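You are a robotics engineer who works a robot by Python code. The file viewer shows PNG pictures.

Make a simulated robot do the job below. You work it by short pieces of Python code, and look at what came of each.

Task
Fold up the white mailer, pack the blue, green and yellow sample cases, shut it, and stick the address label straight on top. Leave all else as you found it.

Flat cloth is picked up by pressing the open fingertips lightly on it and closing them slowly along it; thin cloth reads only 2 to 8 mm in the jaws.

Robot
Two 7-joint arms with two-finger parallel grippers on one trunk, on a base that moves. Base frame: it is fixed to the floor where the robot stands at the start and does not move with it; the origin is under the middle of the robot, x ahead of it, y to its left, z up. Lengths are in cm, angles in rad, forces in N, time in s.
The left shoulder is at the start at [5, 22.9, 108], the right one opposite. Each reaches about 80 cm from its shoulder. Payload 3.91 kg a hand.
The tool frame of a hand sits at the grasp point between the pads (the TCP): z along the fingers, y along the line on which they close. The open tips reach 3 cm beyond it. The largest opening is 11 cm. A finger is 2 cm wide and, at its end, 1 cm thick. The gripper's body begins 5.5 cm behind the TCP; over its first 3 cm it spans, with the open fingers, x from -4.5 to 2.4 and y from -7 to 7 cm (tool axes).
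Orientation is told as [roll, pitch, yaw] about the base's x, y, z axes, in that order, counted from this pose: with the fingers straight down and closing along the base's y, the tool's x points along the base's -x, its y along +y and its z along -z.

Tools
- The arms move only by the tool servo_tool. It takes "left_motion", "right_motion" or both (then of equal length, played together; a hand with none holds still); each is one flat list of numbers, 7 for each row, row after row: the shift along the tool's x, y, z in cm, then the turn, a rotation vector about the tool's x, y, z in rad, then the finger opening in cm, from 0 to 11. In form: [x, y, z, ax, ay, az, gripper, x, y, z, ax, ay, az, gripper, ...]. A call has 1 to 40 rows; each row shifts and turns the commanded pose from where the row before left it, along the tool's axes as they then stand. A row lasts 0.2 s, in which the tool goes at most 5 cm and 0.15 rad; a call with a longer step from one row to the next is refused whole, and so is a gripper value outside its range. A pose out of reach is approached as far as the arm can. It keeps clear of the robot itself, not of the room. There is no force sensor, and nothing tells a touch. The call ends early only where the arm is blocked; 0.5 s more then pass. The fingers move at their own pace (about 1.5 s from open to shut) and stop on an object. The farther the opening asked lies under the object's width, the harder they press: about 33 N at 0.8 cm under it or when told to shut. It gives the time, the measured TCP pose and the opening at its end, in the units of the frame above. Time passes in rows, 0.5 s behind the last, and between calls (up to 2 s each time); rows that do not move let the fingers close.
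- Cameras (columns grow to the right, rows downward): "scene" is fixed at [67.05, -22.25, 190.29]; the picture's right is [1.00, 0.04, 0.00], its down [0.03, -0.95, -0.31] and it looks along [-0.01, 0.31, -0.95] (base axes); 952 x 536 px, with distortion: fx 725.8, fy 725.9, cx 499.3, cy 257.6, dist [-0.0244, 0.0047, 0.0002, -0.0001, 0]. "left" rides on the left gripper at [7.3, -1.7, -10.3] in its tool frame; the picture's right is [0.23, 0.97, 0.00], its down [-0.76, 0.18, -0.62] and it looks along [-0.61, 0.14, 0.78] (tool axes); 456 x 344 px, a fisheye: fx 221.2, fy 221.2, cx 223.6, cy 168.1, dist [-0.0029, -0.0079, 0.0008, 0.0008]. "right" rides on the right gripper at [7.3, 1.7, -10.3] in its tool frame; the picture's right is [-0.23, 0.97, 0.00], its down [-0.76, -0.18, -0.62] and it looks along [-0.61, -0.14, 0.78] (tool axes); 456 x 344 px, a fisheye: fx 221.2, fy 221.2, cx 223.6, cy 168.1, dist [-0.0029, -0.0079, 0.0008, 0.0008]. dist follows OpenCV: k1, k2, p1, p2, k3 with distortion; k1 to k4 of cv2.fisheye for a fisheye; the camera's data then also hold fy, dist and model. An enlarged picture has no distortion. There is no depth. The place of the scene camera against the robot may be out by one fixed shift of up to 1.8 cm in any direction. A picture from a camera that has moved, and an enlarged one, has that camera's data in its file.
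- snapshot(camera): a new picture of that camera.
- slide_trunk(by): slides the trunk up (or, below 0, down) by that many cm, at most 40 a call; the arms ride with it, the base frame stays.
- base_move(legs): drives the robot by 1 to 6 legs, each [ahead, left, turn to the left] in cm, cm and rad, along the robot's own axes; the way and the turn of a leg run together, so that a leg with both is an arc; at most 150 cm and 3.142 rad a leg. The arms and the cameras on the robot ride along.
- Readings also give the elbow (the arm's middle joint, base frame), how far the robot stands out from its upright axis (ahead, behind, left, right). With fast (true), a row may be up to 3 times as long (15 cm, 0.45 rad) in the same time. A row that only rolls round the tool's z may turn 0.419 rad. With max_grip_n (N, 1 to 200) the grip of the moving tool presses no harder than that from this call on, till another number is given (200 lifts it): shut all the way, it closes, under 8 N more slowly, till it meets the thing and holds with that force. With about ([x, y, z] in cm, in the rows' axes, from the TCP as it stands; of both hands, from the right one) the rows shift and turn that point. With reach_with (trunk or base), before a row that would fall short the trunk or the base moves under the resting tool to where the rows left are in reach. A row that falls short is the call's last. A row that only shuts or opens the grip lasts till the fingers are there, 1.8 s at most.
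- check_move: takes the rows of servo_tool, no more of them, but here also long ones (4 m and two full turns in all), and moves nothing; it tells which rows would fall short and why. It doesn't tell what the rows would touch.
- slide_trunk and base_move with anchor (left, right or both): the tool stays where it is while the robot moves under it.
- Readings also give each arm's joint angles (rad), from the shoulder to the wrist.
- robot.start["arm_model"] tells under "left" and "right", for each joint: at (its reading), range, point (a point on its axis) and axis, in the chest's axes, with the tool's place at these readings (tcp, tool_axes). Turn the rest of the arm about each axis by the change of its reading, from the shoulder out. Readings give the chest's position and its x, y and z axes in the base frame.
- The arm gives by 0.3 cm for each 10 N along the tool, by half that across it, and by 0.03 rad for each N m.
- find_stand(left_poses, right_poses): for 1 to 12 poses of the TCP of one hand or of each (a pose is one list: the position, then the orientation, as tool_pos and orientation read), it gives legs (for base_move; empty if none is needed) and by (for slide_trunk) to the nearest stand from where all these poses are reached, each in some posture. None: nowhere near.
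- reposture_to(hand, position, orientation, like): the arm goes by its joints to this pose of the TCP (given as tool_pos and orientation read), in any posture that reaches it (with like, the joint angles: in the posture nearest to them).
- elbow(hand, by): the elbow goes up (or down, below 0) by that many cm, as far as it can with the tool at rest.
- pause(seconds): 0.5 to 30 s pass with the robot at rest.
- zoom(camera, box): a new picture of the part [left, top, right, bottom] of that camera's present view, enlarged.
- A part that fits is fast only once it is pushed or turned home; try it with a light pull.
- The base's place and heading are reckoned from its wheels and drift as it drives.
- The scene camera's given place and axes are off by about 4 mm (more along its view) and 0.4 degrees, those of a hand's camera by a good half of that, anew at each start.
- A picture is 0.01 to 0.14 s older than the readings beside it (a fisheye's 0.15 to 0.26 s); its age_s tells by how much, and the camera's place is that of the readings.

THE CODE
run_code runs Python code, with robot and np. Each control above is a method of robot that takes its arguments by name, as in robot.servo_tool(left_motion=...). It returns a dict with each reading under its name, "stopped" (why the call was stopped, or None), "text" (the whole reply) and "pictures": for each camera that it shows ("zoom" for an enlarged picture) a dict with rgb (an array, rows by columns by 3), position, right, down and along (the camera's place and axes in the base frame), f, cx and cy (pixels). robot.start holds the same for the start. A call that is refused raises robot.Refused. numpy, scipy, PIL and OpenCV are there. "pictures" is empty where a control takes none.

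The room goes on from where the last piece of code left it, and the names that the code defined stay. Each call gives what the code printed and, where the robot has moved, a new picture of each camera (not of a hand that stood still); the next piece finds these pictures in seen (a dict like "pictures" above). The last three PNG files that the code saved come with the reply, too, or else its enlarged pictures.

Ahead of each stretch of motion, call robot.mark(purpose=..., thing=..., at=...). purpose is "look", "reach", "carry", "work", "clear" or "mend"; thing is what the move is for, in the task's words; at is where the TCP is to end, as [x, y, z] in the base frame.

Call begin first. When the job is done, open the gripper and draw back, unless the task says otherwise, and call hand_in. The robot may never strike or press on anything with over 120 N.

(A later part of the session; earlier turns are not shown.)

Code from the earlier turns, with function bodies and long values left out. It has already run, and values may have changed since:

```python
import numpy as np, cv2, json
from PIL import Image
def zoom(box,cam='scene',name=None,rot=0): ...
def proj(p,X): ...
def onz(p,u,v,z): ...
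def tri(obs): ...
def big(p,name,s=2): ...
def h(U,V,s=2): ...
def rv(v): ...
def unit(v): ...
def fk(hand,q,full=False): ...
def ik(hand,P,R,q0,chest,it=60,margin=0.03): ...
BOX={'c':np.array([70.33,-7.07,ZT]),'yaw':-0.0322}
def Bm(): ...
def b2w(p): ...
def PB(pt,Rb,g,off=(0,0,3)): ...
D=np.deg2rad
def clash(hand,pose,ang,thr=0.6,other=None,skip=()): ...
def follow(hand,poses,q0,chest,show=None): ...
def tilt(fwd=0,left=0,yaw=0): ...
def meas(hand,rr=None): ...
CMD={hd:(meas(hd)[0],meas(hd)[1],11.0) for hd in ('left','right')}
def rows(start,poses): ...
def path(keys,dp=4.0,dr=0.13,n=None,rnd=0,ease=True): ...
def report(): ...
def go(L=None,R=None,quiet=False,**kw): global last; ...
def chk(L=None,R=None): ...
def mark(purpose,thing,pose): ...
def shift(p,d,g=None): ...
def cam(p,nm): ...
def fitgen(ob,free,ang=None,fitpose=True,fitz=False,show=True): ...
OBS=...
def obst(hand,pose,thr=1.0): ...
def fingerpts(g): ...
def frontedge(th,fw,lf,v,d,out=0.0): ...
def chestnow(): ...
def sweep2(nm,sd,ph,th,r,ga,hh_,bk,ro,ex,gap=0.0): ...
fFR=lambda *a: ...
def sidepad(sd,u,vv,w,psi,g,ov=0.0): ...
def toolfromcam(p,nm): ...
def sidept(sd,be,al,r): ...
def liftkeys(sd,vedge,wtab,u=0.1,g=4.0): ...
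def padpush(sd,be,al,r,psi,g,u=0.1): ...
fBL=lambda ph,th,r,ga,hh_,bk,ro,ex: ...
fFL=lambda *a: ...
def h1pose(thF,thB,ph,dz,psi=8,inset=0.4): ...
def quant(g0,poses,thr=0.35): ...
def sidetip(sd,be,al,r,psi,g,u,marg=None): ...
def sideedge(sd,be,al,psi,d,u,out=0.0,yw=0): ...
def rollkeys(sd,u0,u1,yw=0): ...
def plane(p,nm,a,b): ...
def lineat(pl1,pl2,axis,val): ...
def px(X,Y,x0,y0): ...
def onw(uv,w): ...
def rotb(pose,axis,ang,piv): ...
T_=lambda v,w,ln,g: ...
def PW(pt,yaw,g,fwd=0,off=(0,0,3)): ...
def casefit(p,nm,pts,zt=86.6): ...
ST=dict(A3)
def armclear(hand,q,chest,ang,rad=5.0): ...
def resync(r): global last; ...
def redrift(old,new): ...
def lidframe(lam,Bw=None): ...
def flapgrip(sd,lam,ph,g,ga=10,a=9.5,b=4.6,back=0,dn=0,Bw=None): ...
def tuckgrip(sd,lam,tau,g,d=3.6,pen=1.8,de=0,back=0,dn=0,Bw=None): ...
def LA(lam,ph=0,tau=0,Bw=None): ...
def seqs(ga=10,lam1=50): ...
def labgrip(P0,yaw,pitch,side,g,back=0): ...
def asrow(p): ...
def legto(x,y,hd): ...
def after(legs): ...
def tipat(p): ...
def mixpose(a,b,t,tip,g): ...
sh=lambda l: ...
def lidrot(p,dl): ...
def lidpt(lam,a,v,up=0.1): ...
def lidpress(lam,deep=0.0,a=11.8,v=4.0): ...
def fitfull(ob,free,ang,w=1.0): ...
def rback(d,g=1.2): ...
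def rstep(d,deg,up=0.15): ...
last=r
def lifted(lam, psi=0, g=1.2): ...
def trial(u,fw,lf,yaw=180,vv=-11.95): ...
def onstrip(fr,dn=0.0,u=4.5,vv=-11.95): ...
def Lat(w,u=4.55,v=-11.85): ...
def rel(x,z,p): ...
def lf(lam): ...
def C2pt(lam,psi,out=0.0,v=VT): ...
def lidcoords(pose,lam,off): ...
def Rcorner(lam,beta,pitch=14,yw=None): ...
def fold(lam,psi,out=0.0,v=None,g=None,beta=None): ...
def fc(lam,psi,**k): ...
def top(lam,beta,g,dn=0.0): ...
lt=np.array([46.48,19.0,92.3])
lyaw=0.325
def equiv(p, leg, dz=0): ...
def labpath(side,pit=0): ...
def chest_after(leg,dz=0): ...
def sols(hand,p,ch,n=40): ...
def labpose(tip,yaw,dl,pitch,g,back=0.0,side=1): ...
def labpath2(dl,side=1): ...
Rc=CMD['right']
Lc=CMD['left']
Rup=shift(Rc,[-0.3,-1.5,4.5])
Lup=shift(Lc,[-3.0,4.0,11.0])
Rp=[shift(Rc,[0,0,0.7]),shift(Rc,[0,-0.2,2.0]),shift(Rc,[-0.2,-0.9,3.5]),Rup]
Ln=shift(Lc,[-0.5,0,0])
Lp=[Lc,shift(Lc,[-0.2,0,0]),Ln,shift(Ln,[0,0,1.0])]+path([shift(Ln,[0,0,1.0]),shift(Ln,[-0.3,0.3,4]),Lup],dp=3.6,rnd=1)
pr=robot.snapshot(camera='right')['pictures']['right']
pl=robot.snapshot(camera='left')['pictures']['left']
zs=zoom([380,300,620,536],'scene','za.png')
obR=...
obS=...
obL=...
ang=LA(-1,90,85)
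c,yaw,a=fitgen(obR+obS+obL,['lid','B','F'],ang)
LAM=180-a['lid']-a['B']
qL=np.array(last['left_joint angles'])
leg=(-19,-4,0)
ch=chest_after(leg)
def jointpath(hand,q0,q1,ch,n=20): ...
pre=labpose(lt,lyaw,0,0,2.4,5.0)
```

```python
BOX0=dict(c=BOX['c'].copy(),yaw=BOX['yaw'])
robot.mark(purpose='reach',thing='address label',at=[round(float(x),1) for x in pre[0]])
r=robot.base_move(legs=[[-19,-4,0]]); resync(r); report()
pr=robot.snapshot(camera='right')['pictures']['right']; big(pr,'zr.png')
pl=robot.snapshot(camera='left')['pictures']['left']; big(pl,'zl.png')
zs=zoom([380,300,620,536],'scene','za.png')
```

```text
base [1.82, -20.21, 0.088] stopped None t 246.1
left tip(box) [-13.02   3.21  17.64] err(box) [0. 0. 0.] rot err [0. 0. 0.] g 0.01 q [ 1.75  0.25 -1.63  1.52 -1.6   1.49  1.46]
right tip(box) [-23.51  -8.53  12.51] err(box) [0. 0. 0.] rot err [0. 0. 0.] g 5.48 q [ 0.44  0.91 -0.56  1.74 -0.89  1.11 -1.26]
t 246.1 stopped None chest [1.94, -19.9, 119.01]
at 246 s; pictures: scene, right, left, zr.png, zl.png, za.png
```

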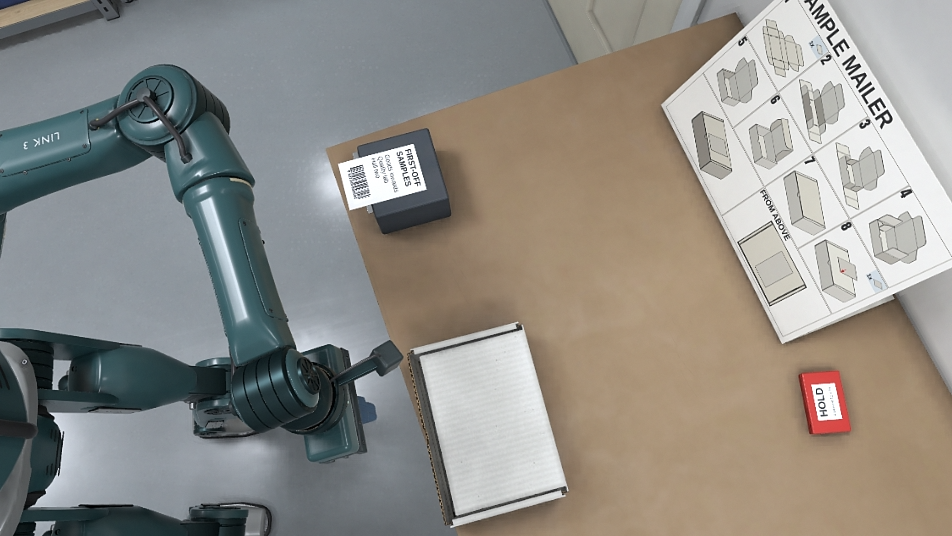

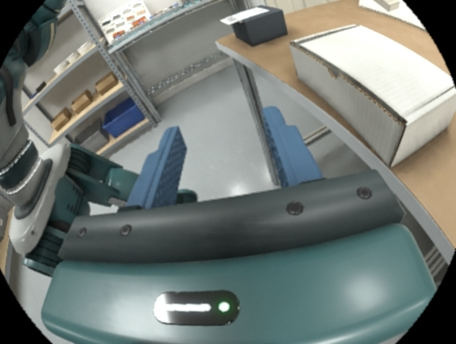

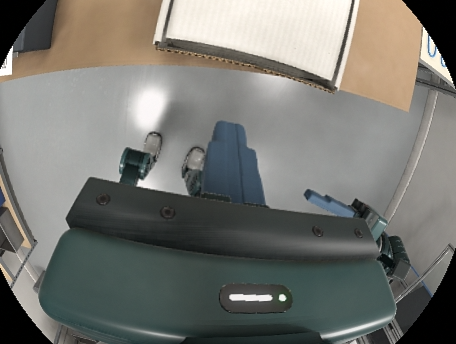

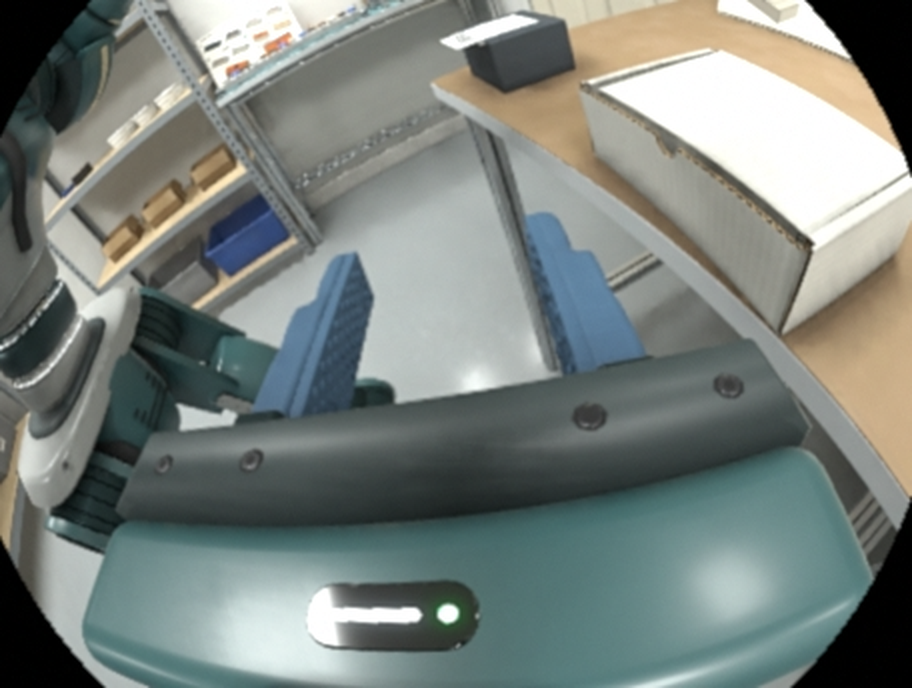

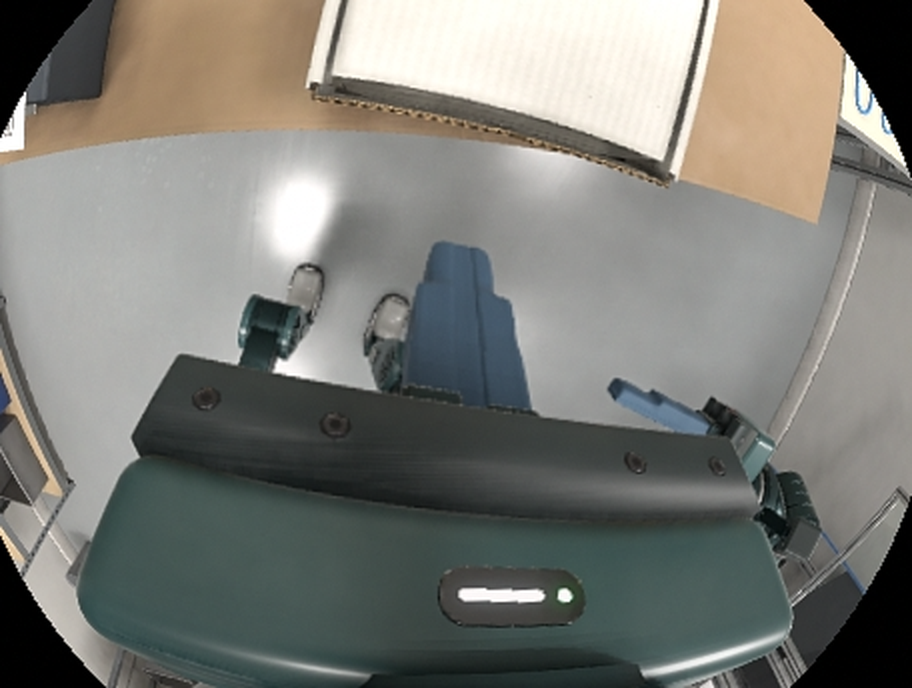

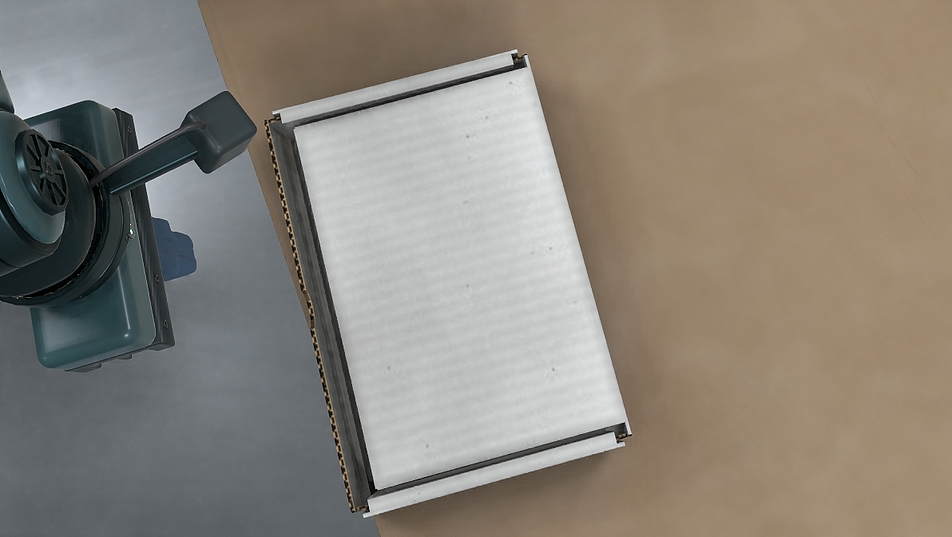

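```python
obR=[('right',pr,h(*uv),sp) for uv,sp in [((581,86),('F',2)),((810,248),('F',3)),((782,333),('oR',0)),((719,50),('B',2)),((600,88),('lid',2))]]
obL=[('left',pl,h(*uv),sp) for uv,sp in [((312,96),('F',2)),((668,185),('F',3)),((306,84),('oL',3)),((679,180),('oR',3)),((332,76),('lid',2)),((662,162),('lid',3))]]
obS=[('scene',zs,uv,sp) for uv,sp in [((375,490),('lid',3)),((293,126),('lid',2)),((631,435),('B',3)),((624,445),('oR',2)),((366,517),('oR',3)),((352,512),('F',3)),((265,121),('F',2)),((273,111),('oL',3)),((516,50),('oL',2)),((526,55),('B',2))]]
ang=LA(LAM,90,85)
cH,yH,aH=fitgen(obR+obL,['lid'],ang,fitz=False)
fitgen(obL,[],ang); fitgen(obR,[],ang)
cS,yS,aS=fitgen(obS,['B','F'],ang)
zlab=zoom([325,115,465,245],'scene','zlab.png')
zsh=zoom([720,170,900,320],'scene','zsh.png',rot=-118)
```

```text
c [ 66.35 -14.22  85.1 ] yaw 0.2798 {'lid': 95.7} res [0.02 0.29 0.04 0.16 0.2  0.09 0.29 0.15 0.07 0.22 0.25]
c [ 66.3  -14.18  85.1 ] yaw 0.2789 {} res [0.15 0.24 0.15 0.13 0.27 0.26]
c [ 66.4  -14.29  85.1 ] yaw 0.2840 {} res [0.06 0.16 0.11 0.14 0.17]
c [ 66.05 -14.2   85.1 ] yaw 0.2859 {'B': 85.9, 'F': 84.6} res [0.11 0.1  0.07 0.14 0.21 0.02 0.03 0.15 0.11 0.08]
at 246 s; pictures: zlab.png, zsh.png
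```

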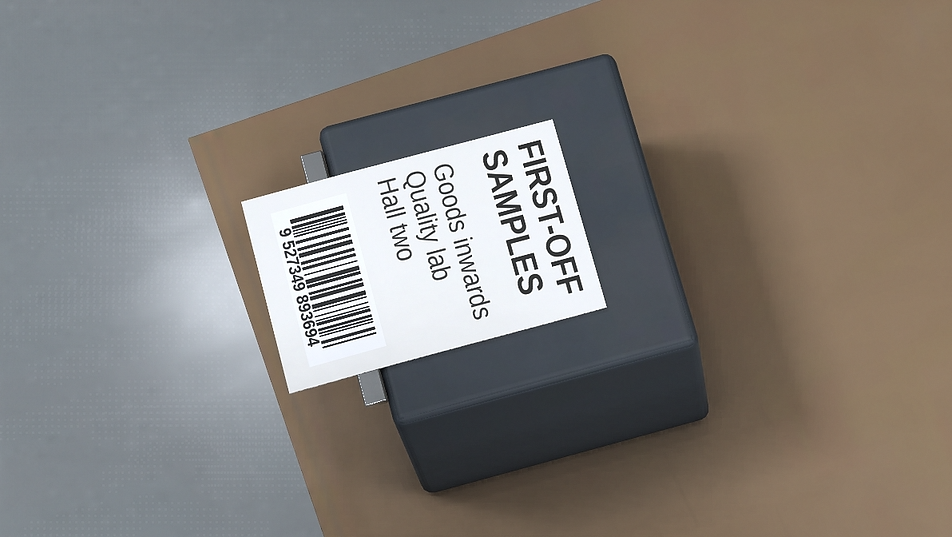

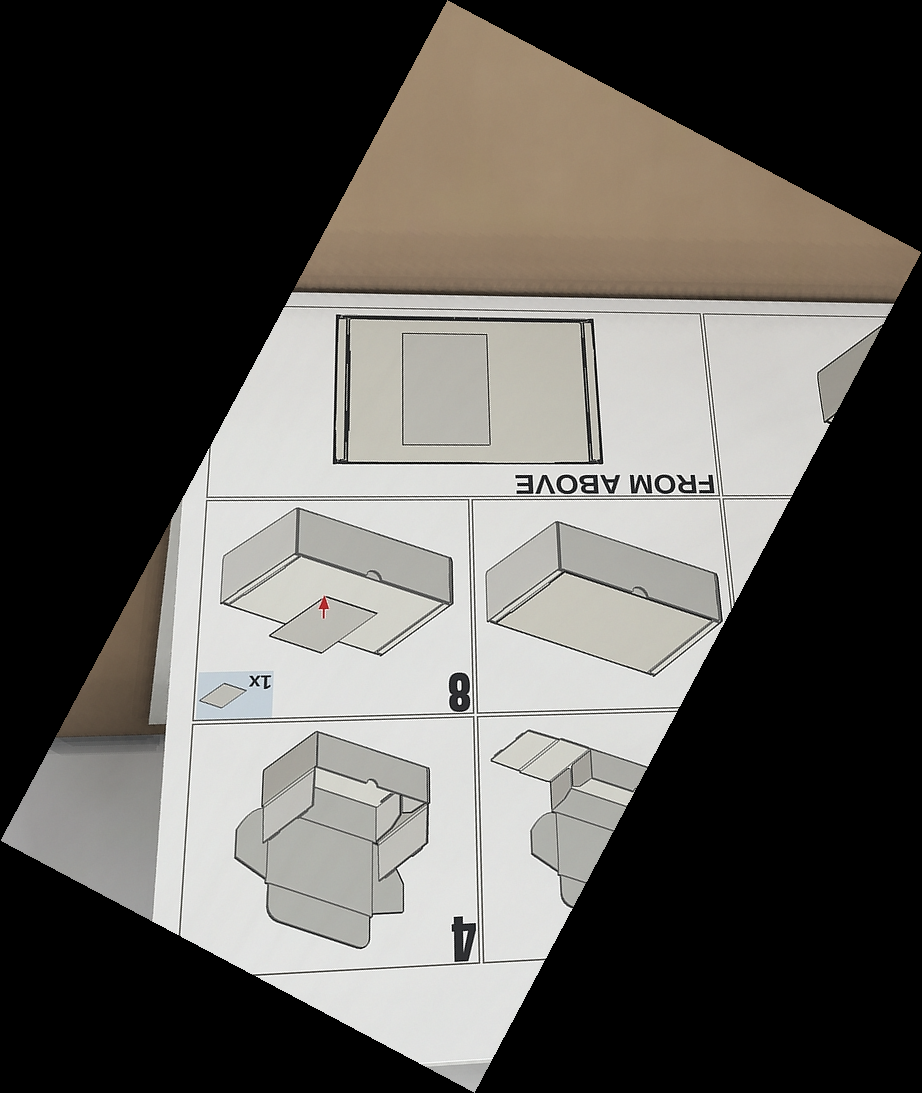

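```python
za_=zoom([728,210,818,315],'scene')
im=Image.fromarray(za_['rgb']); print(im.size)
im.rotate(61,expand=True,resample=Image.BICUBIC).save('s1.png')
zb_=zoom([805,230,890,310],'scene')
Image.fromarray(zb_['rgb']).rotate(61,expand=True,resample=Image.BICUBIC).save('s2.png')
```

```text
(952, 537)
at 246 s; pictures: s1.png, s2.png
```

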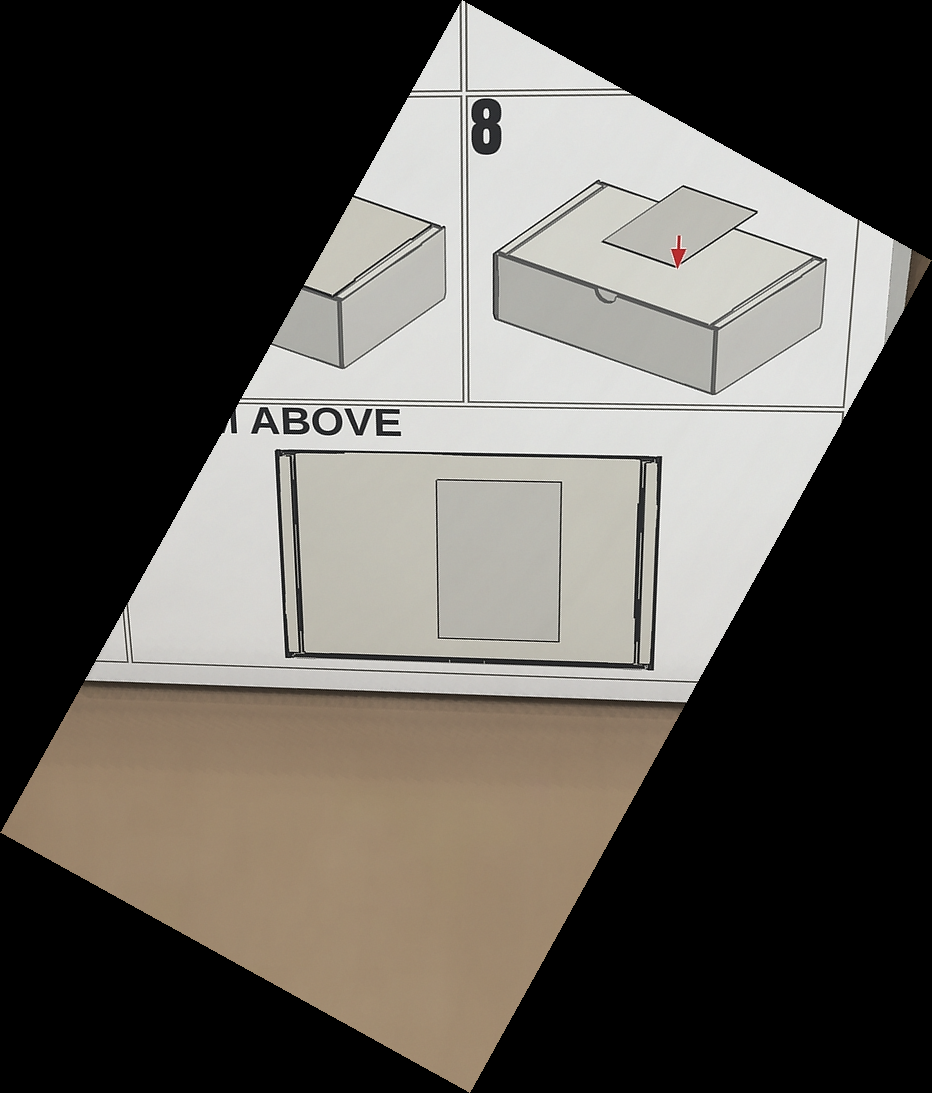

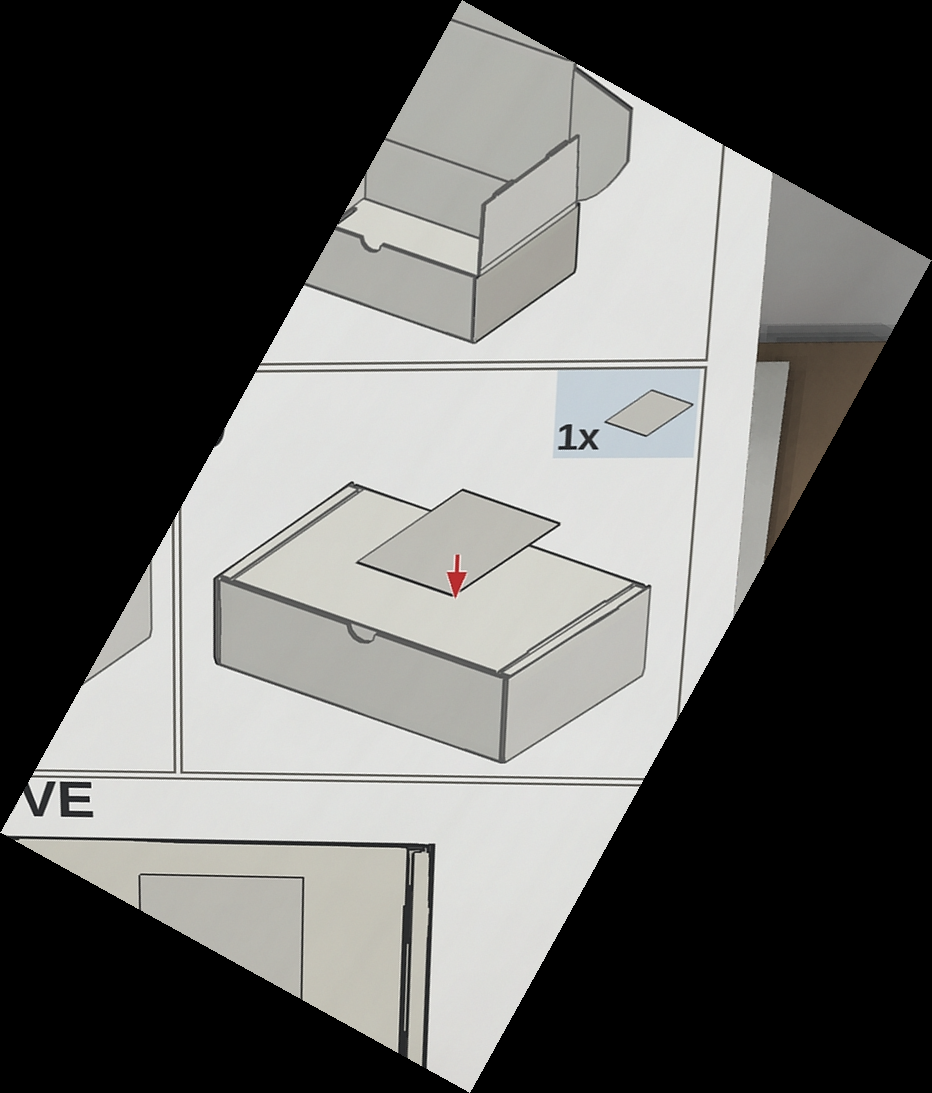

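```python
pts=[np.array(p,float) for p in ([-7.5,-11.6,0],[7.5,-11.6,0],[7.5,11.6,0],[-7.5,11.6,0])]
old=[cS+rv([0,0,yS])@p for p in pts]; new=[np.array([66.35,-14.22,85.1])+rv([0,0,0.2835])@p for p in pts]
BOX['c']=cS.copy(); BOX['yaw']=yS; ST['B']=86.0; ST['F']=84.6
T=redrift(old,new); print(BOX)
qs=cam(zlab,'scene'); LC=[(242,202),(289,393),(606,307),(553,119)]
for z in (91.8,92.2,92.6):
    X=np.array([onz(qs,*uv,z) for uv in LC]); print(z,X[:,:2].round(2).tolist(),[round(float(np.linalg.norm(X[i]-X[(i+1)%4])),2) for i in range(4)])
zl_=zoom([0,35,60,95],'left','z1.png'); zr_=zoom([210,0,300,50],'right','z2.png')
print(tri([(qs,289,393),(cam(pl,'left'),*h(24,148))]),tri([(qs,289,393),(cam(pr,'right'),*h(459,51))]),tri([(qs,242,202),(cam(pr,'right'),*h(441,42))]))
```

```text
turn -0.0024 box moves by [ 0.3  -0.02 -0.  ] res [[0.0, 0.0], [0.0, 0.0], [0.0, 0.0], [0.0, 0.0]]
{'c': array([ 66.35, -14.22,  85.1 ]), 'yaw': np.float64(0.28350000000000014)}
91.8 [[43.32, 22.23], [45.67, 14.96], [56.56, 18.57], [54.21, 25.86]] [7.64, 11.47, 7.66, 11.48]
92.2 [[43.42, 22.04], [45.76, 14.81], [56.61, 18.4], [54.26, 25.66]] [7.6, 11.42, 7.63, 11.43]
92.6 [[43.52, 21.85], [45.85, 14.65], [56.65, 18.23], [54.32, 25.45]] [7.57, 11.37, 7.6, 11.39]
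(array([45.79, 14.9 , 92.01]), [0.0698613202788042, 0.06986132027881617]) (array([45.81, 14.76, 92.31]), [0.022748437009777918, 0.02274843700976455]) (array([43.53, 21.92, 92.46]), [0.046902961782854406, 0.046902961782853254])
at 246 s; pictures: z1.png, z2.png
```

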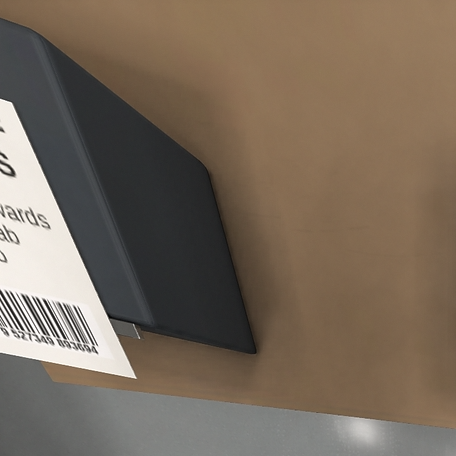

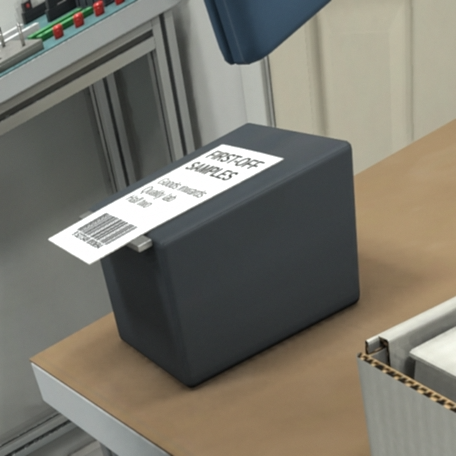

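```python
lyaw=0.3206; ld=np.array([np.cos(lyaw),np.sin(lyaw),0]); lnear=np.array([44.6,18.42,92.25]); lt=lnear+2.1*ld
OBS['label']=(lnear+5.7*ld,lyaw,np.array([5.8,3.9,0.3]))
base=np.array(last['robot x, y, heading']); ch=chestnow(); ch0=ch
qL=np.array(last['left_joint angles'])
pre=labpose(lt,lyaw,0,0,0,5.5)
q1,e,_=ik('left',pre[0],pre[1],np.array([0.6,1.22,-1.58,2.15,-0.97,-1.45,0.5]),ch,it=80); print(q1,e)
for p,pt in jointpath('left',qL,q1,ch,16):
    print(p[0].round(1),obst('left',p,3.0),clash('left',p,LA(-1,90,85),thr=3,other=meas('right')))
print(asrow(pre))
place_tip=b2w(np.array([-3.05,-1.8,8.6]))
ks=[pre,labpose(lt,lyaw,0,0,0),(lt-7*ld+np.array([0,0,4]),pre[1],0),labpose(place_tip+np.array([0,0,4]),BOX['yaw'],0,8,0),labpose(place_tip,BOX['yaw'],0,8,0),labpose(place_tip,BOX['yaw'],0,8,0,6)]
Q=follow('left',path(ks,dp=5,ease=False),q1,ch); print(Q.round(2))
```

```text
[ 0.53  1.24 -1.56  2.18 -1.   -1.46  0.53] 2.6196279262738105e-05
[ 51.9 -14.9 105.8] [] []
[ 51.4 -16.4 103. ] [] []
[ 50.8 -17.8 100.9] [] []
[ 50.2 -18.9  99.5] [] []
[ 49.7 -19.6  98.6] [] []
[ 49.5 -19.7  98.1] [] []
[ 49.4 -19.2  97.9] [] []
[ 49.5 -17.9  97.8] [] []
[ 49.7 -16.   97.6] [] []
[ 49.9 -13.3  97.3] [] []
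[ 49.8 -10.   96.8] [] []
[49.4 -6.2 96. ] [] []
[48.5 -1.9 95.2] [] []
[47.1  2.6 94.2] [] []
[44.9  7.3 93.3] [] []
[42.  11.9 92.6] [('tip+', 'label', 1.61), ('tip-', 'label', 1.61)] []
[38.5 16.4 92.2] [] []
[38.52610235331184, 16.40312931065078, 92.25, 1.5707963267948966, 0.0, -1.2501963267948968]
[[ 0.59  1.21 -1.49  2.07 -0.92 -1.34  0.54  0.  ]
 [ 0.57  1.28 -1.46  2.21 -0.9  -1.37  0.48  0.  ]
 [ 0.57  1.21 -1.42  2.26 -0.85 -1.41  0.36  0.  ]
 [ 0.59  1.05 -1.37  2.23 -0.79 -1.44  0.22  0.  ]
 [ 0.61  0.89 -1.33  2.17 -0.74 -1.47  0.09  0.  ]
 [ 0.63  0.72 -1.29  2.09 -0.71 -1.48 -0.01  0.  ]
 [ 0.65  0.56 -1.26  1.99 -0.7  -1.49 -0.09  0.  ]
 [ 0.68  0.41 -1.23  1.86 -0.69 -1.48 -0.14  0.  ]
 [ 0.71  0.26 -1.2   1.72 -0.69 -1.45 -0.18  0.  ]
 [ 0.75  0.11 -1.19  1.55 -0.68 -1.42 -0.19  0.  ]
 [ 0.79 -0.02 -1.19  1.36 -0.68 -1.38 -0.16  0.  ]
 [ 0.74 -0.03 -1.22  1.32 -0.73 -1.37 -0.09  0.  ]
 [ 0.67 -0.02 -1.25  1.48 -0.79 -1.48 -0.15  0.  ]]
at 246 s; pictures: none, as the robot has not moved
```

```python
pre=labpose(lt,lyaw,0,0,0,7.0)
q1,e,_=ik('left',pre[0],pre[1],np.array([0.58,1.22,-1.56,2.2,-0.98,-1.46,0.5]),ch,it=80); print(q1,e)
print(min([min([c[2] for c in obst('left',p,9.0)] or [9]) for p,pt in jointpath('left',qL,q1,ch,40)]))
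a_=asrow(pre)
mark('reach','address label',labpose(lt,lyaw,0,0,0))
r=robot.reposture_to(hand='left',position=a_[:3],orientation=a_[3:],like=[float(x) for x in q1])
resync(r); report()
pl=robot.snapshot(camera='left')['pictures']['left']; big(pl,'zl.png')
```

```text
[ 0.49  1.25 -1.56  2.21 -1.03 -1.49  0.53] 3.0812782262404615e-05
3.04
base [1.79, -20.22, 0.088] stopped None t 250.5
left tip(box) [-16.8   37.2    7.16] err(box) [0. 0. 0.] rot err [0. 0. 0.] g 0.01 q [ 0.41  1.25 -1.47  2.21 -1.04 -1.46  0.52]
right tip(box) [-23.97  -8.5   12.47] err(box) [0. 0. 0.] rot err [0. 0. 0.] g 5.48 q [ 0.44  0.9  -0.56  1.74 -0.89  1.11 -1.26]
t 250.5 stopped None chest [1.96, -19.9, 119.05]
at 251 s; pictures: scene, left, zl.png
```

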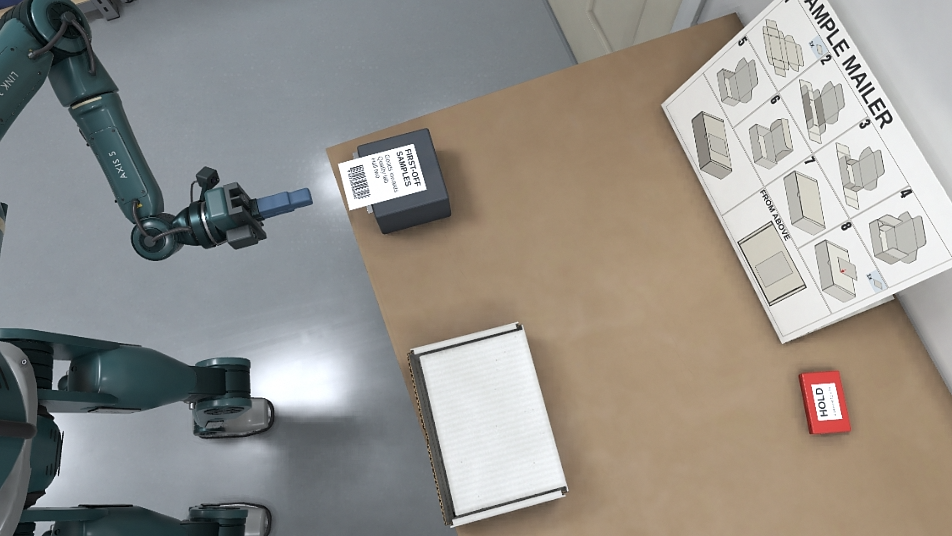

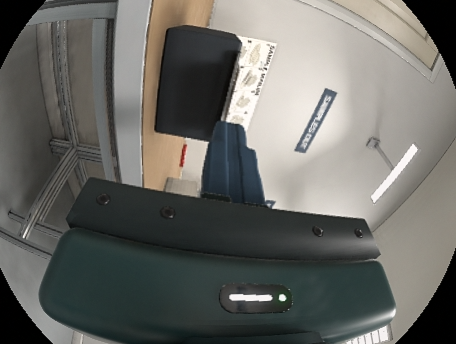

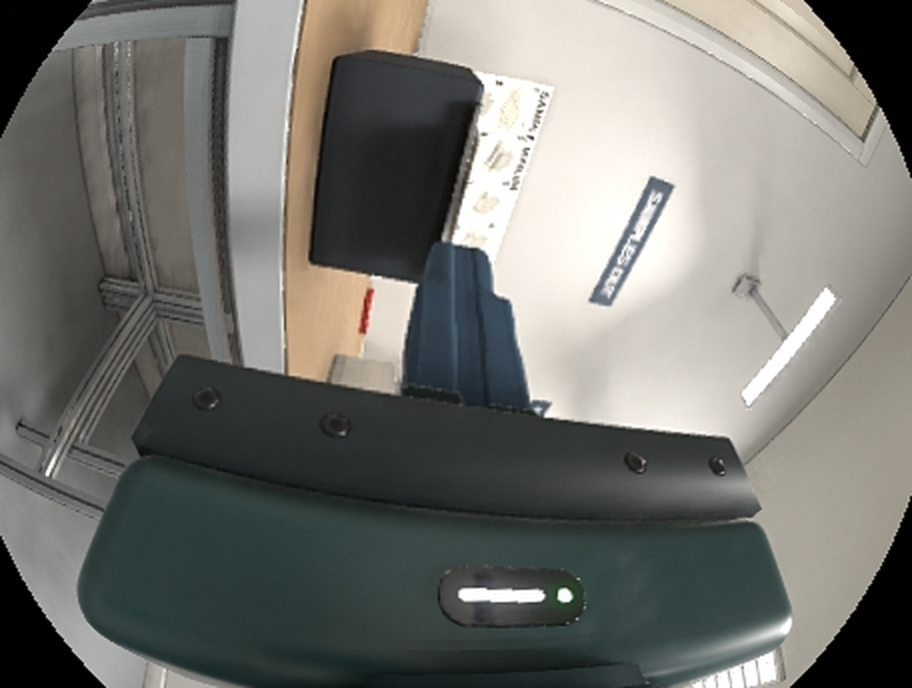

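```python
z1=zoom([180,25,290,135],'left','z1.png')
z2=zoom([250,120,460,240],'scene','z2.png')
m=meas('left'); print(m[0]+3*m[1][:,2],m[1], pre[0]+3*pre[1][:,2])
```

```text
[39.82 16.8  92.26] [[-0.31 -0.    0.95]
 [ 0.95  0.    0.31]
 [-0.    1.    0.  ]] [39.95 16.88 92.25]
at 251 s; pictures: z1.png, z2.png
```

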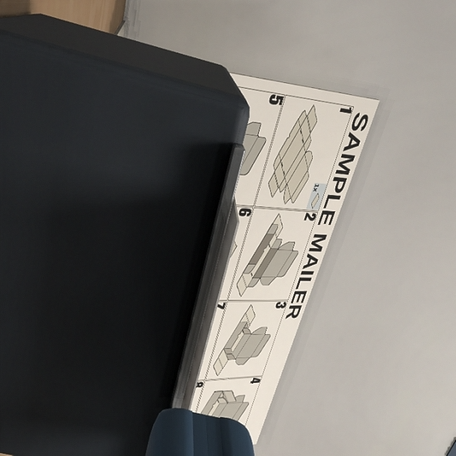

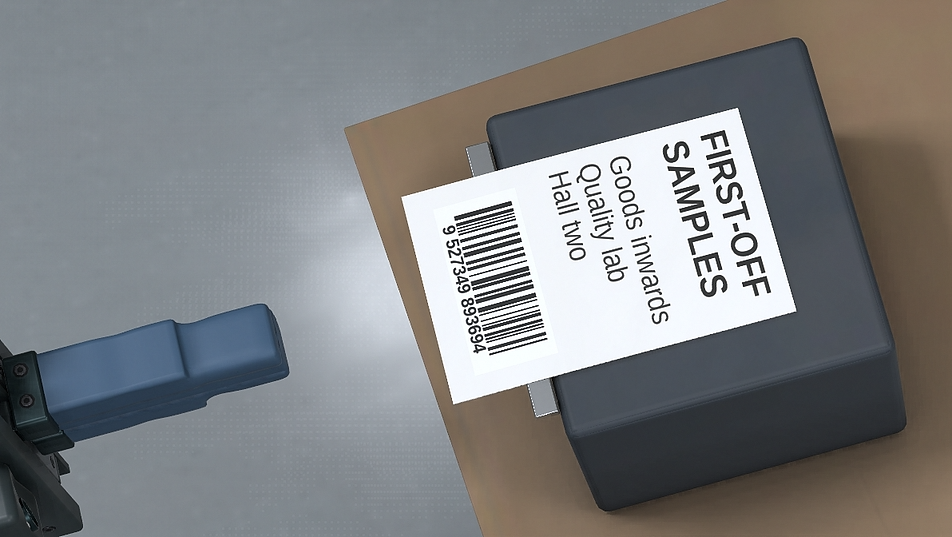

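```python
ql=cam(z1,'left'); qs=cam(z2,'scene')
X,e=tri([(ql,238.5,213),(qs,402,197)]); print('near-left',X,e)
LC=[(402,197),(453,403),(796,312),(738,108)]
# height at which the near edge from the scene matches the edge seen from the hand
for z in (92.0,92.2,92.4):
    C=np.array([onz(qs,*uv,z) for uv in LC]); 
    print(z,'centre of near edge',(C[0]+C[1])/2,'yaw',np.arctan2(*((C[2]+C[3]-C[0]-C[1])[[1,0]])),'proj',proj(ql,C[0]),proj(ql,C[0]*0.6+C[1]*0.4))
tip=m[0]+3*m[1][:,2]
for s in (1,-1): print('tip corner',proj(qs,tip+s*1.0*m[1][:,0]),proj(qs,tip+s*1.0*m[1][:,0]+np.array([0,0,0.8])))
print('bar',onz(qs,466,147,92.1),onz(qs,536,417,92.1))
```

```text
near-left [43.44 22.   92.36] [0.026967957382090565, 0.02696795738208944]
92.0 centre of near edge [44.54 18.52 92.  ] yaw 0.3165932492323902 proj [224.9  203.45] [193.81 329.62]
92.2 centre of near edge [44.58 18.44 92.2 ] yaw 0.31659324923239013 proj [231.96 210.15] [200.4  334.71]
92.4 centre of near edge [44.63 18.35 92.4 ] yaw 0.31659324923238996 proj [238.93 216.77] [206.92 339.74]
tip corner [269.01 313.11] [262.91 303.28]
tip corner [281.78 367.78] [275.74 358.29]
bar [45.32 23.97 92.1 ] [48.45 14.47 92.1 ]
at 251 s; pictures: none, as the robot has not moved
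```

```python
lyaw=0.317; ld=np.array([np.cos(lyaw),np.sin(lyaw),0]); lnear=np.array([44.58,18.38,92.33]); DEP=1.9; lt=lnear+DEP*ld
def lp(back,g): return labpose(lt,lyaw,0,0,g,back)
Lp=[lp(6.2,2.2),lp(4.8,2.2),lp(3.0,2.2),lp(1.3,2.2),lp(0.3,2.2),lp(0,2.2)]
chk(L=Lp)
mark('reach','address label',Lp[-1])
go(L=Lp)
m=meas('left'); print('tip-target',m[0]+3*m[1][:,2]-lt)
z1=zoom([170,50,290,170],'left','z1.png')
z2=zoom([280,120,460,240],'scene','z2.png')
```

```text
left 6 every row is in reach
left tip(box) [-9.76 37.59  7.12] err(box) [ 0.13  0.13 -0.11] rot err [5. 0. 2.] g 2.2 q [ 0.55  1.2  -1.42  2.05 -0.92 -1.3   0.53]
right tip(box) [-23.97  -8.5   12.46] err(box) [0. 0. 0.] rot err [-2.  1.  0.] g 5.48 q [ 0.44  0.9  -0.56  1.74 -0.89  1.11 -1.26]
t 252.1 stopped None chest [1.96, -19.9, 119.07]
tip-target [ 0.08  0.17 -0.11]
at 252 s; pictures: scene, left, z1.png, z2.png
```

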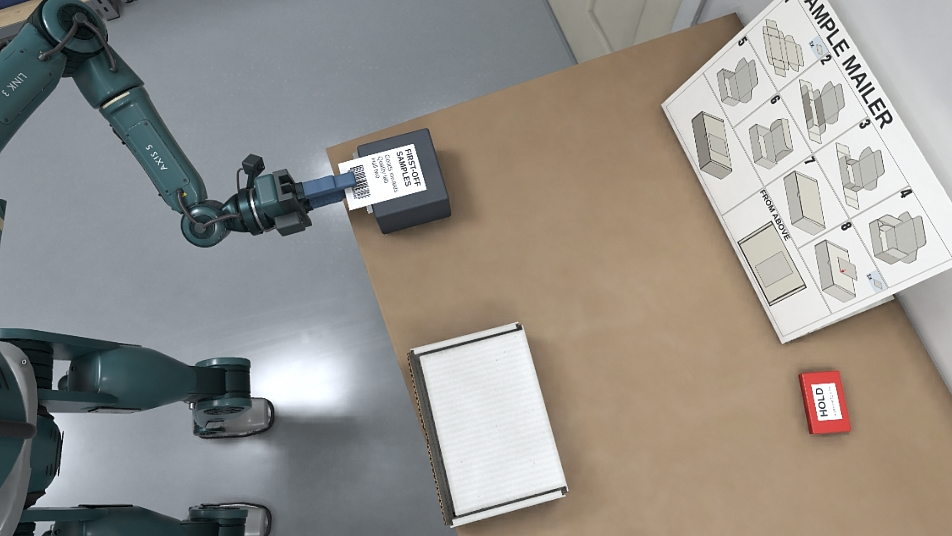

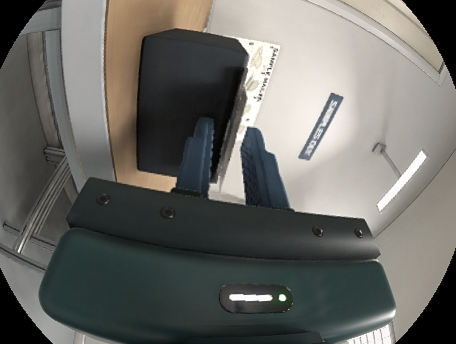

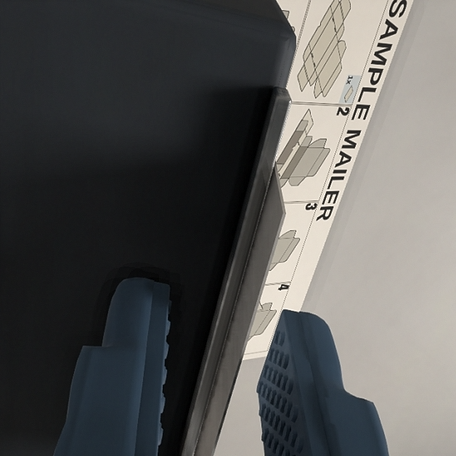

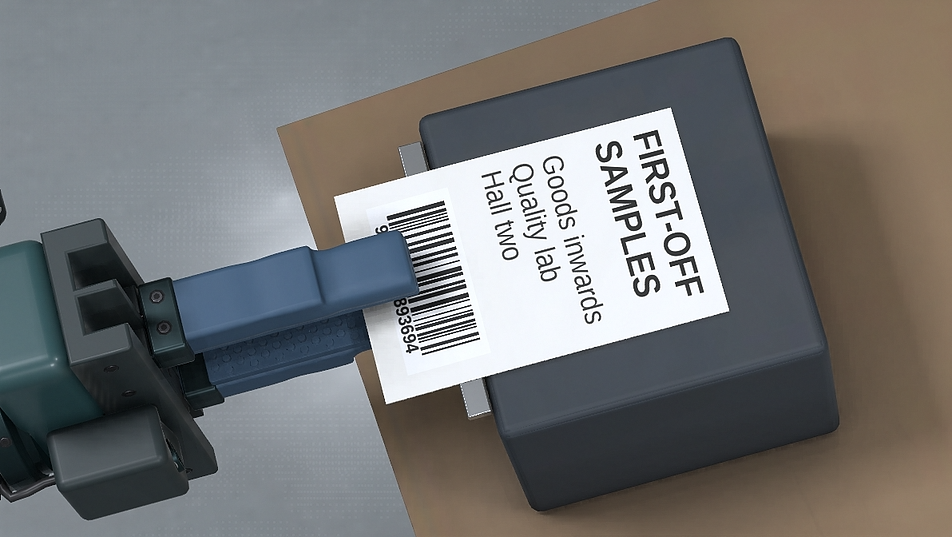

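```python
ql=cam(z1,'left'); qs=cam(z2,'scene')
X,e=tri([(ql,285,214),(qs,334,197)]); print('near-left',X,e)
dz=float(np.clip(X[2]-(m[0][2]+3*m[1][2,2]),-0.1,0.25)); print(dz)
Lg=(CMD['left'][0]+np.array([0,0,dz]),CMD['left'][1],2.2)
lfar=lnear+11.4*ld; lax=np.array([-np.sin(lyaw),np.cos(lyaw),0])
def peel(deg,up=0,back=0):
    Rr=rv(lax*D(deg)); return (lfar+Rr@(Lg[0]-lfar)+np.array([0,0,up])-back*ld,Rr@Lg[1],0)
go(L=[(Lg[0],Lg[1],1.2),(Lg[0],Lg[1],0),(Lg[0],Lg[1],0),(Lg[0],Lg[1],0)],quiet=True)
print('g',last['left_width'])
mark('carry','address label',peel(12))
go(L=[peel(1.5),peel(4.5),peel(8.5),peel(12)])
z1=zoom([150,20,310,180],'left','z1.png')
z2=zoom([280,120,460,240],'scene','z2.png')
z3=zoom([200,0,300,60],'right','z3.png')
```

```text
near-left [43.46 21.81 92.41] [0.11305199017491444, 0.11305199017491581]
0.1854268239358987
g 0.0
left tip(box) [-9.53 37.59  9.37] err(box) [ 0.11  0.13 -0.03] rot err [ 1. -3. -0.] g 0.0 q [ 0.64  1.31 -1.35  2.22 -0.56 -1.19  0.34]
right tip(box) [-23.96  -8.49  12.47] err(box) [0.01 0.01 0.  ] rot err [ 1. -0.  2.] g 5.48 q [ 0.44  0.9  -0.56  1.74 -0.89  1.11 -1.26]
t 254.4 stopped None chest [1.96, -19.9, 119.07]
at 254 s; pictures: scene, left, z1.png, z2.png, z3.png
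```

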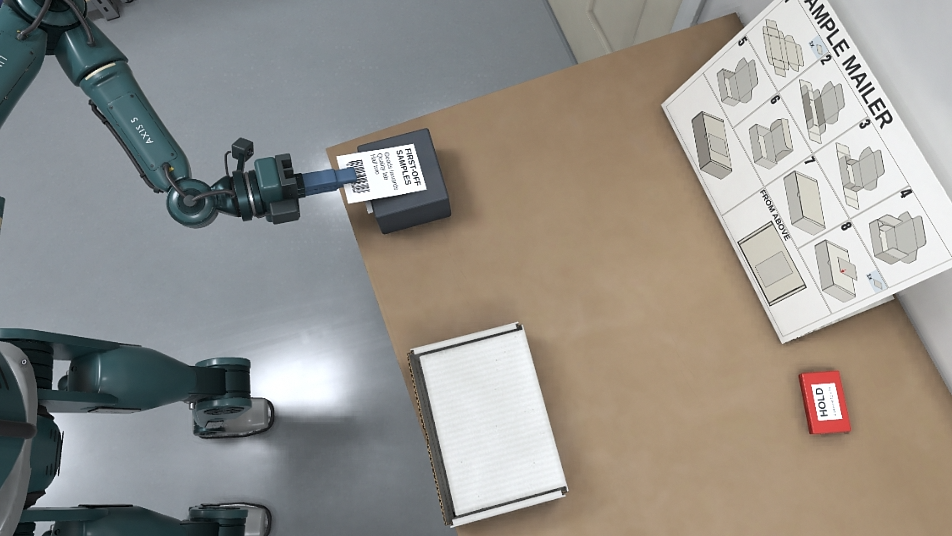

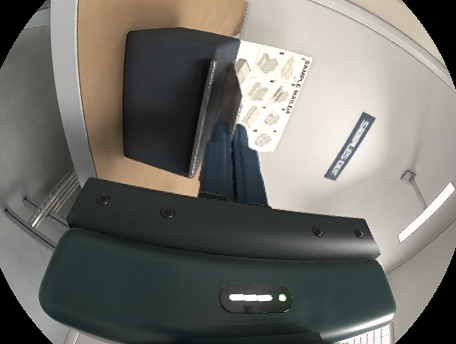

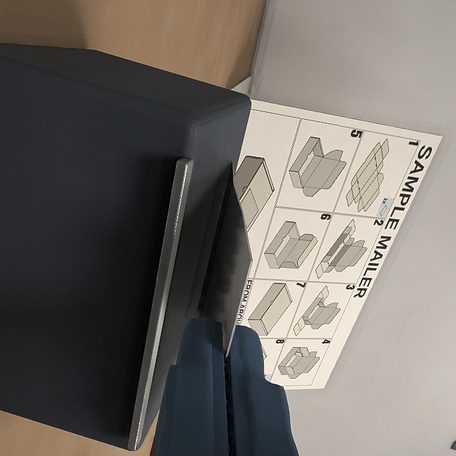

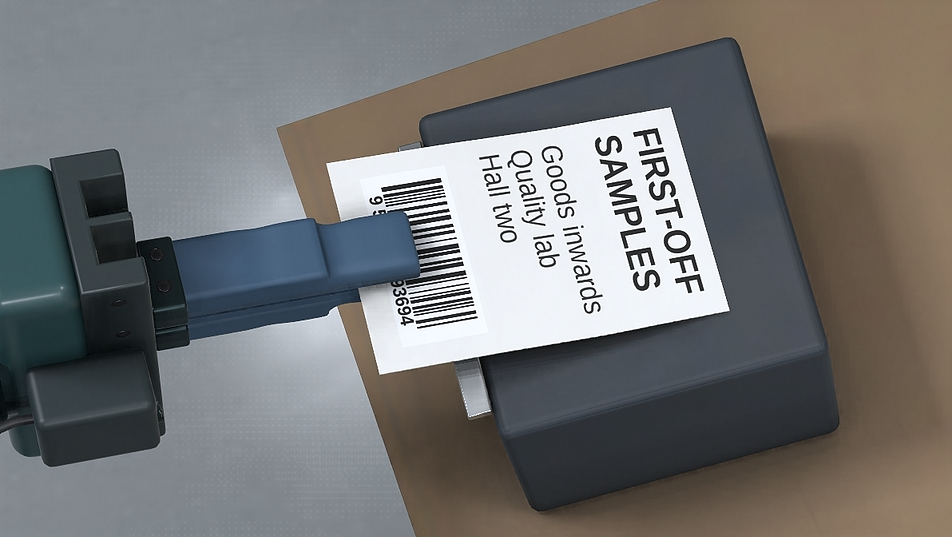

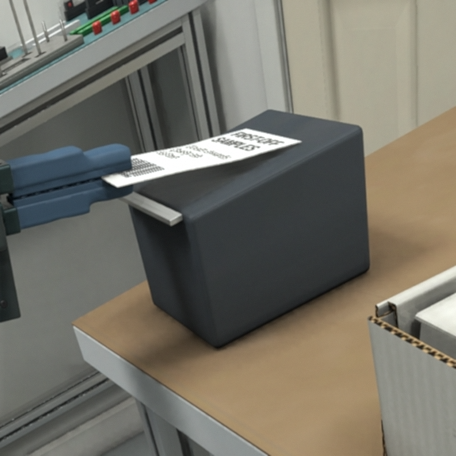

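```python
L12=peel(12)
Lp=[(L12[0]+np.array([0,0,u])+f*ld,L12[1],0) for u,f in ((0.6,0.15),(1.8,0.35),(3.3,0.4),(4.5,0.3))]
go(L=Lp)
z1=zoom([150,20,310,180],'left','z1.png')
z2=zoom([280,110,460,240],'scene','z2.png')
z3=zoom([190,0,300,60],'right','z3.png')
```

```text
left tip(box) [-9.17 37.39 13.72] err(box) [ 0.17 -0.09 -0.18] rot err [ 3. -3.  2.] g 0.0 q [ 0.7   1.37 -1.29  2.31 -0.42 -1.19  0.24]
right tip(box) [-23.97  -8.5   12.47] err(box) [0. 0. 0.] rot err [ 1. -0.  2.] g 5.48 q [ 0.44  0.9  -0.56  1.74 -0.89  1.11 -1.26]
t 255.6 stopped None chest [1.96, -19.91, 119.07]
at 256 s; pictures: scene, left, z1.png, z2.png, z3.png
```

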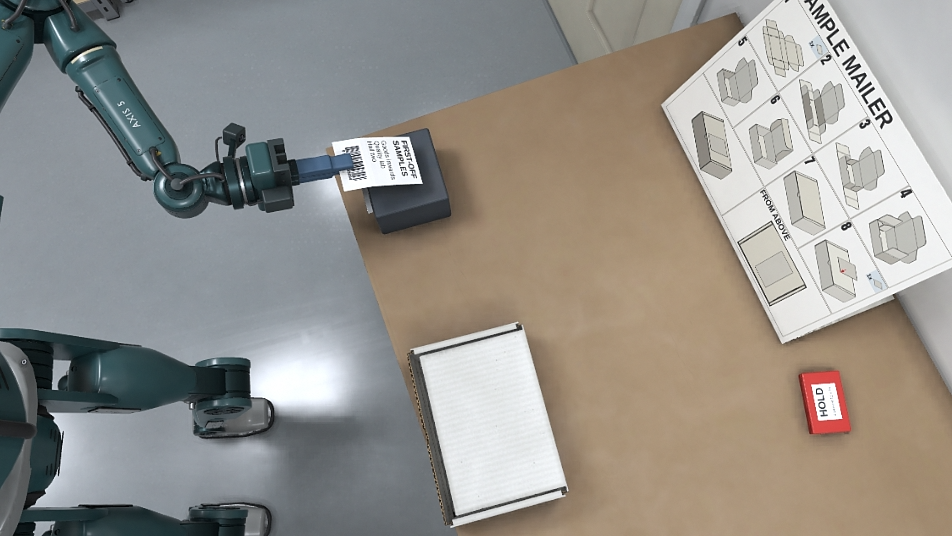

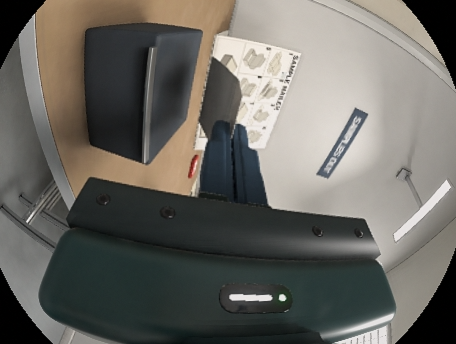

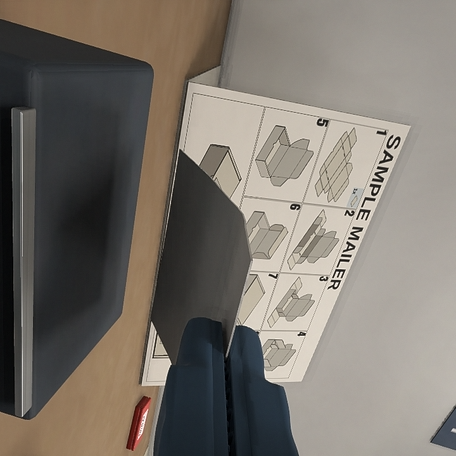

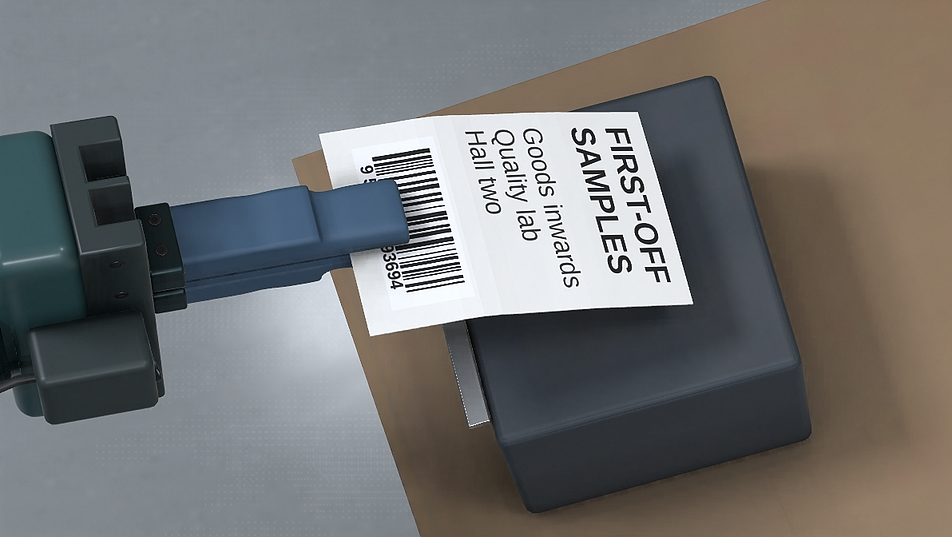

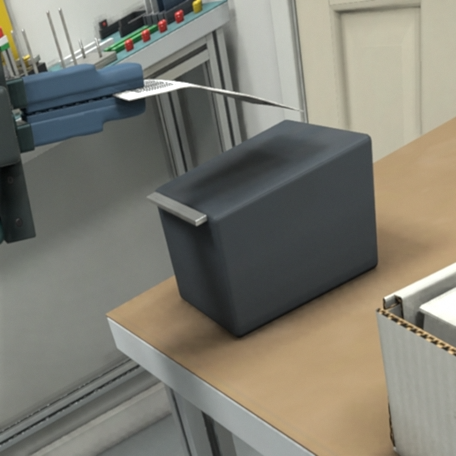

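```python
ql=cam(z1,'left'); qs=cam(z2,'scene'); qr=cam(z3,'right'); m=meas('left'); tip=m[0]+3*m[1][:,2]
P={}
for k,obs_ in dict(NL=[(qs,319,134),(ql,251,259)],NR=[(qs,370,336),(qr,129,100)],FL=[(qs,638,113),(ql,179,149)],FR=[(qs,693,304),(ql,151,320)],FR2=[(qs,693,304),(qr,304,111)],H1L=[(qs,437,116),(ql,241,211)]).items():
    X,e=tri(obs_); P[k]=X; print(k,X,np.round(e,2),'tool',m[1].T@(X-tip))
print('yaw near',np.arctan2(*(P['NL']-P['NR'])[[1,0]])-np.pi/2,'far',np.arctan2(*(P['FL']-P['FR'])[[1,0]])-np.pi/2,'hand x',np.arctan2(m[1][1,0],m[1][0,0])-np.pi/2)
print('tip',tip)
for a_,b_,z in (((319,134),(370,336),99.2),((638,113),(693,304),94.3)):
    A_,B_=onz(qs,*a_,z),onz(qs,*b_,z); print(np.arctan2(*(A_-B_)[[1,0]])-np.pi/2,np.linalg.norm(A_-B_))
```

```text
NL [43.99 21.97 99.26] [0.01 0.01] tool [ 3.69  0.01 -2.09]
NR [46.32 14.77 99.22] [0.05 0.05] tool [-3.89 -0.02 -2.13]
FL [53.94 25.23 94.89] [0.09 0.09] tool [ 3.66 -2.13  9.05]
FR [56.3  17.98 94.95] [0.1 0.1] tool [-3.97 -2.06  9.  ]
FR2 [56.24 18.19 94.75] [0.05 0.05] tool [-3.75 -2.26  9.05]
H1L [47.69 23.17 98.44] [0.02 0.02] tool [ 3.67 -0.    1.88]
yaw near 0.3126933139465109 far 0.3144157036356552 hand x 0.31879632679489656
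tip [47.09 19.11 98.82]
0.31955006208356496 7.625882257579638
0.31831329860559254 7.64958323063389
at 256 s; pictures: none, as the robot has not moved
```

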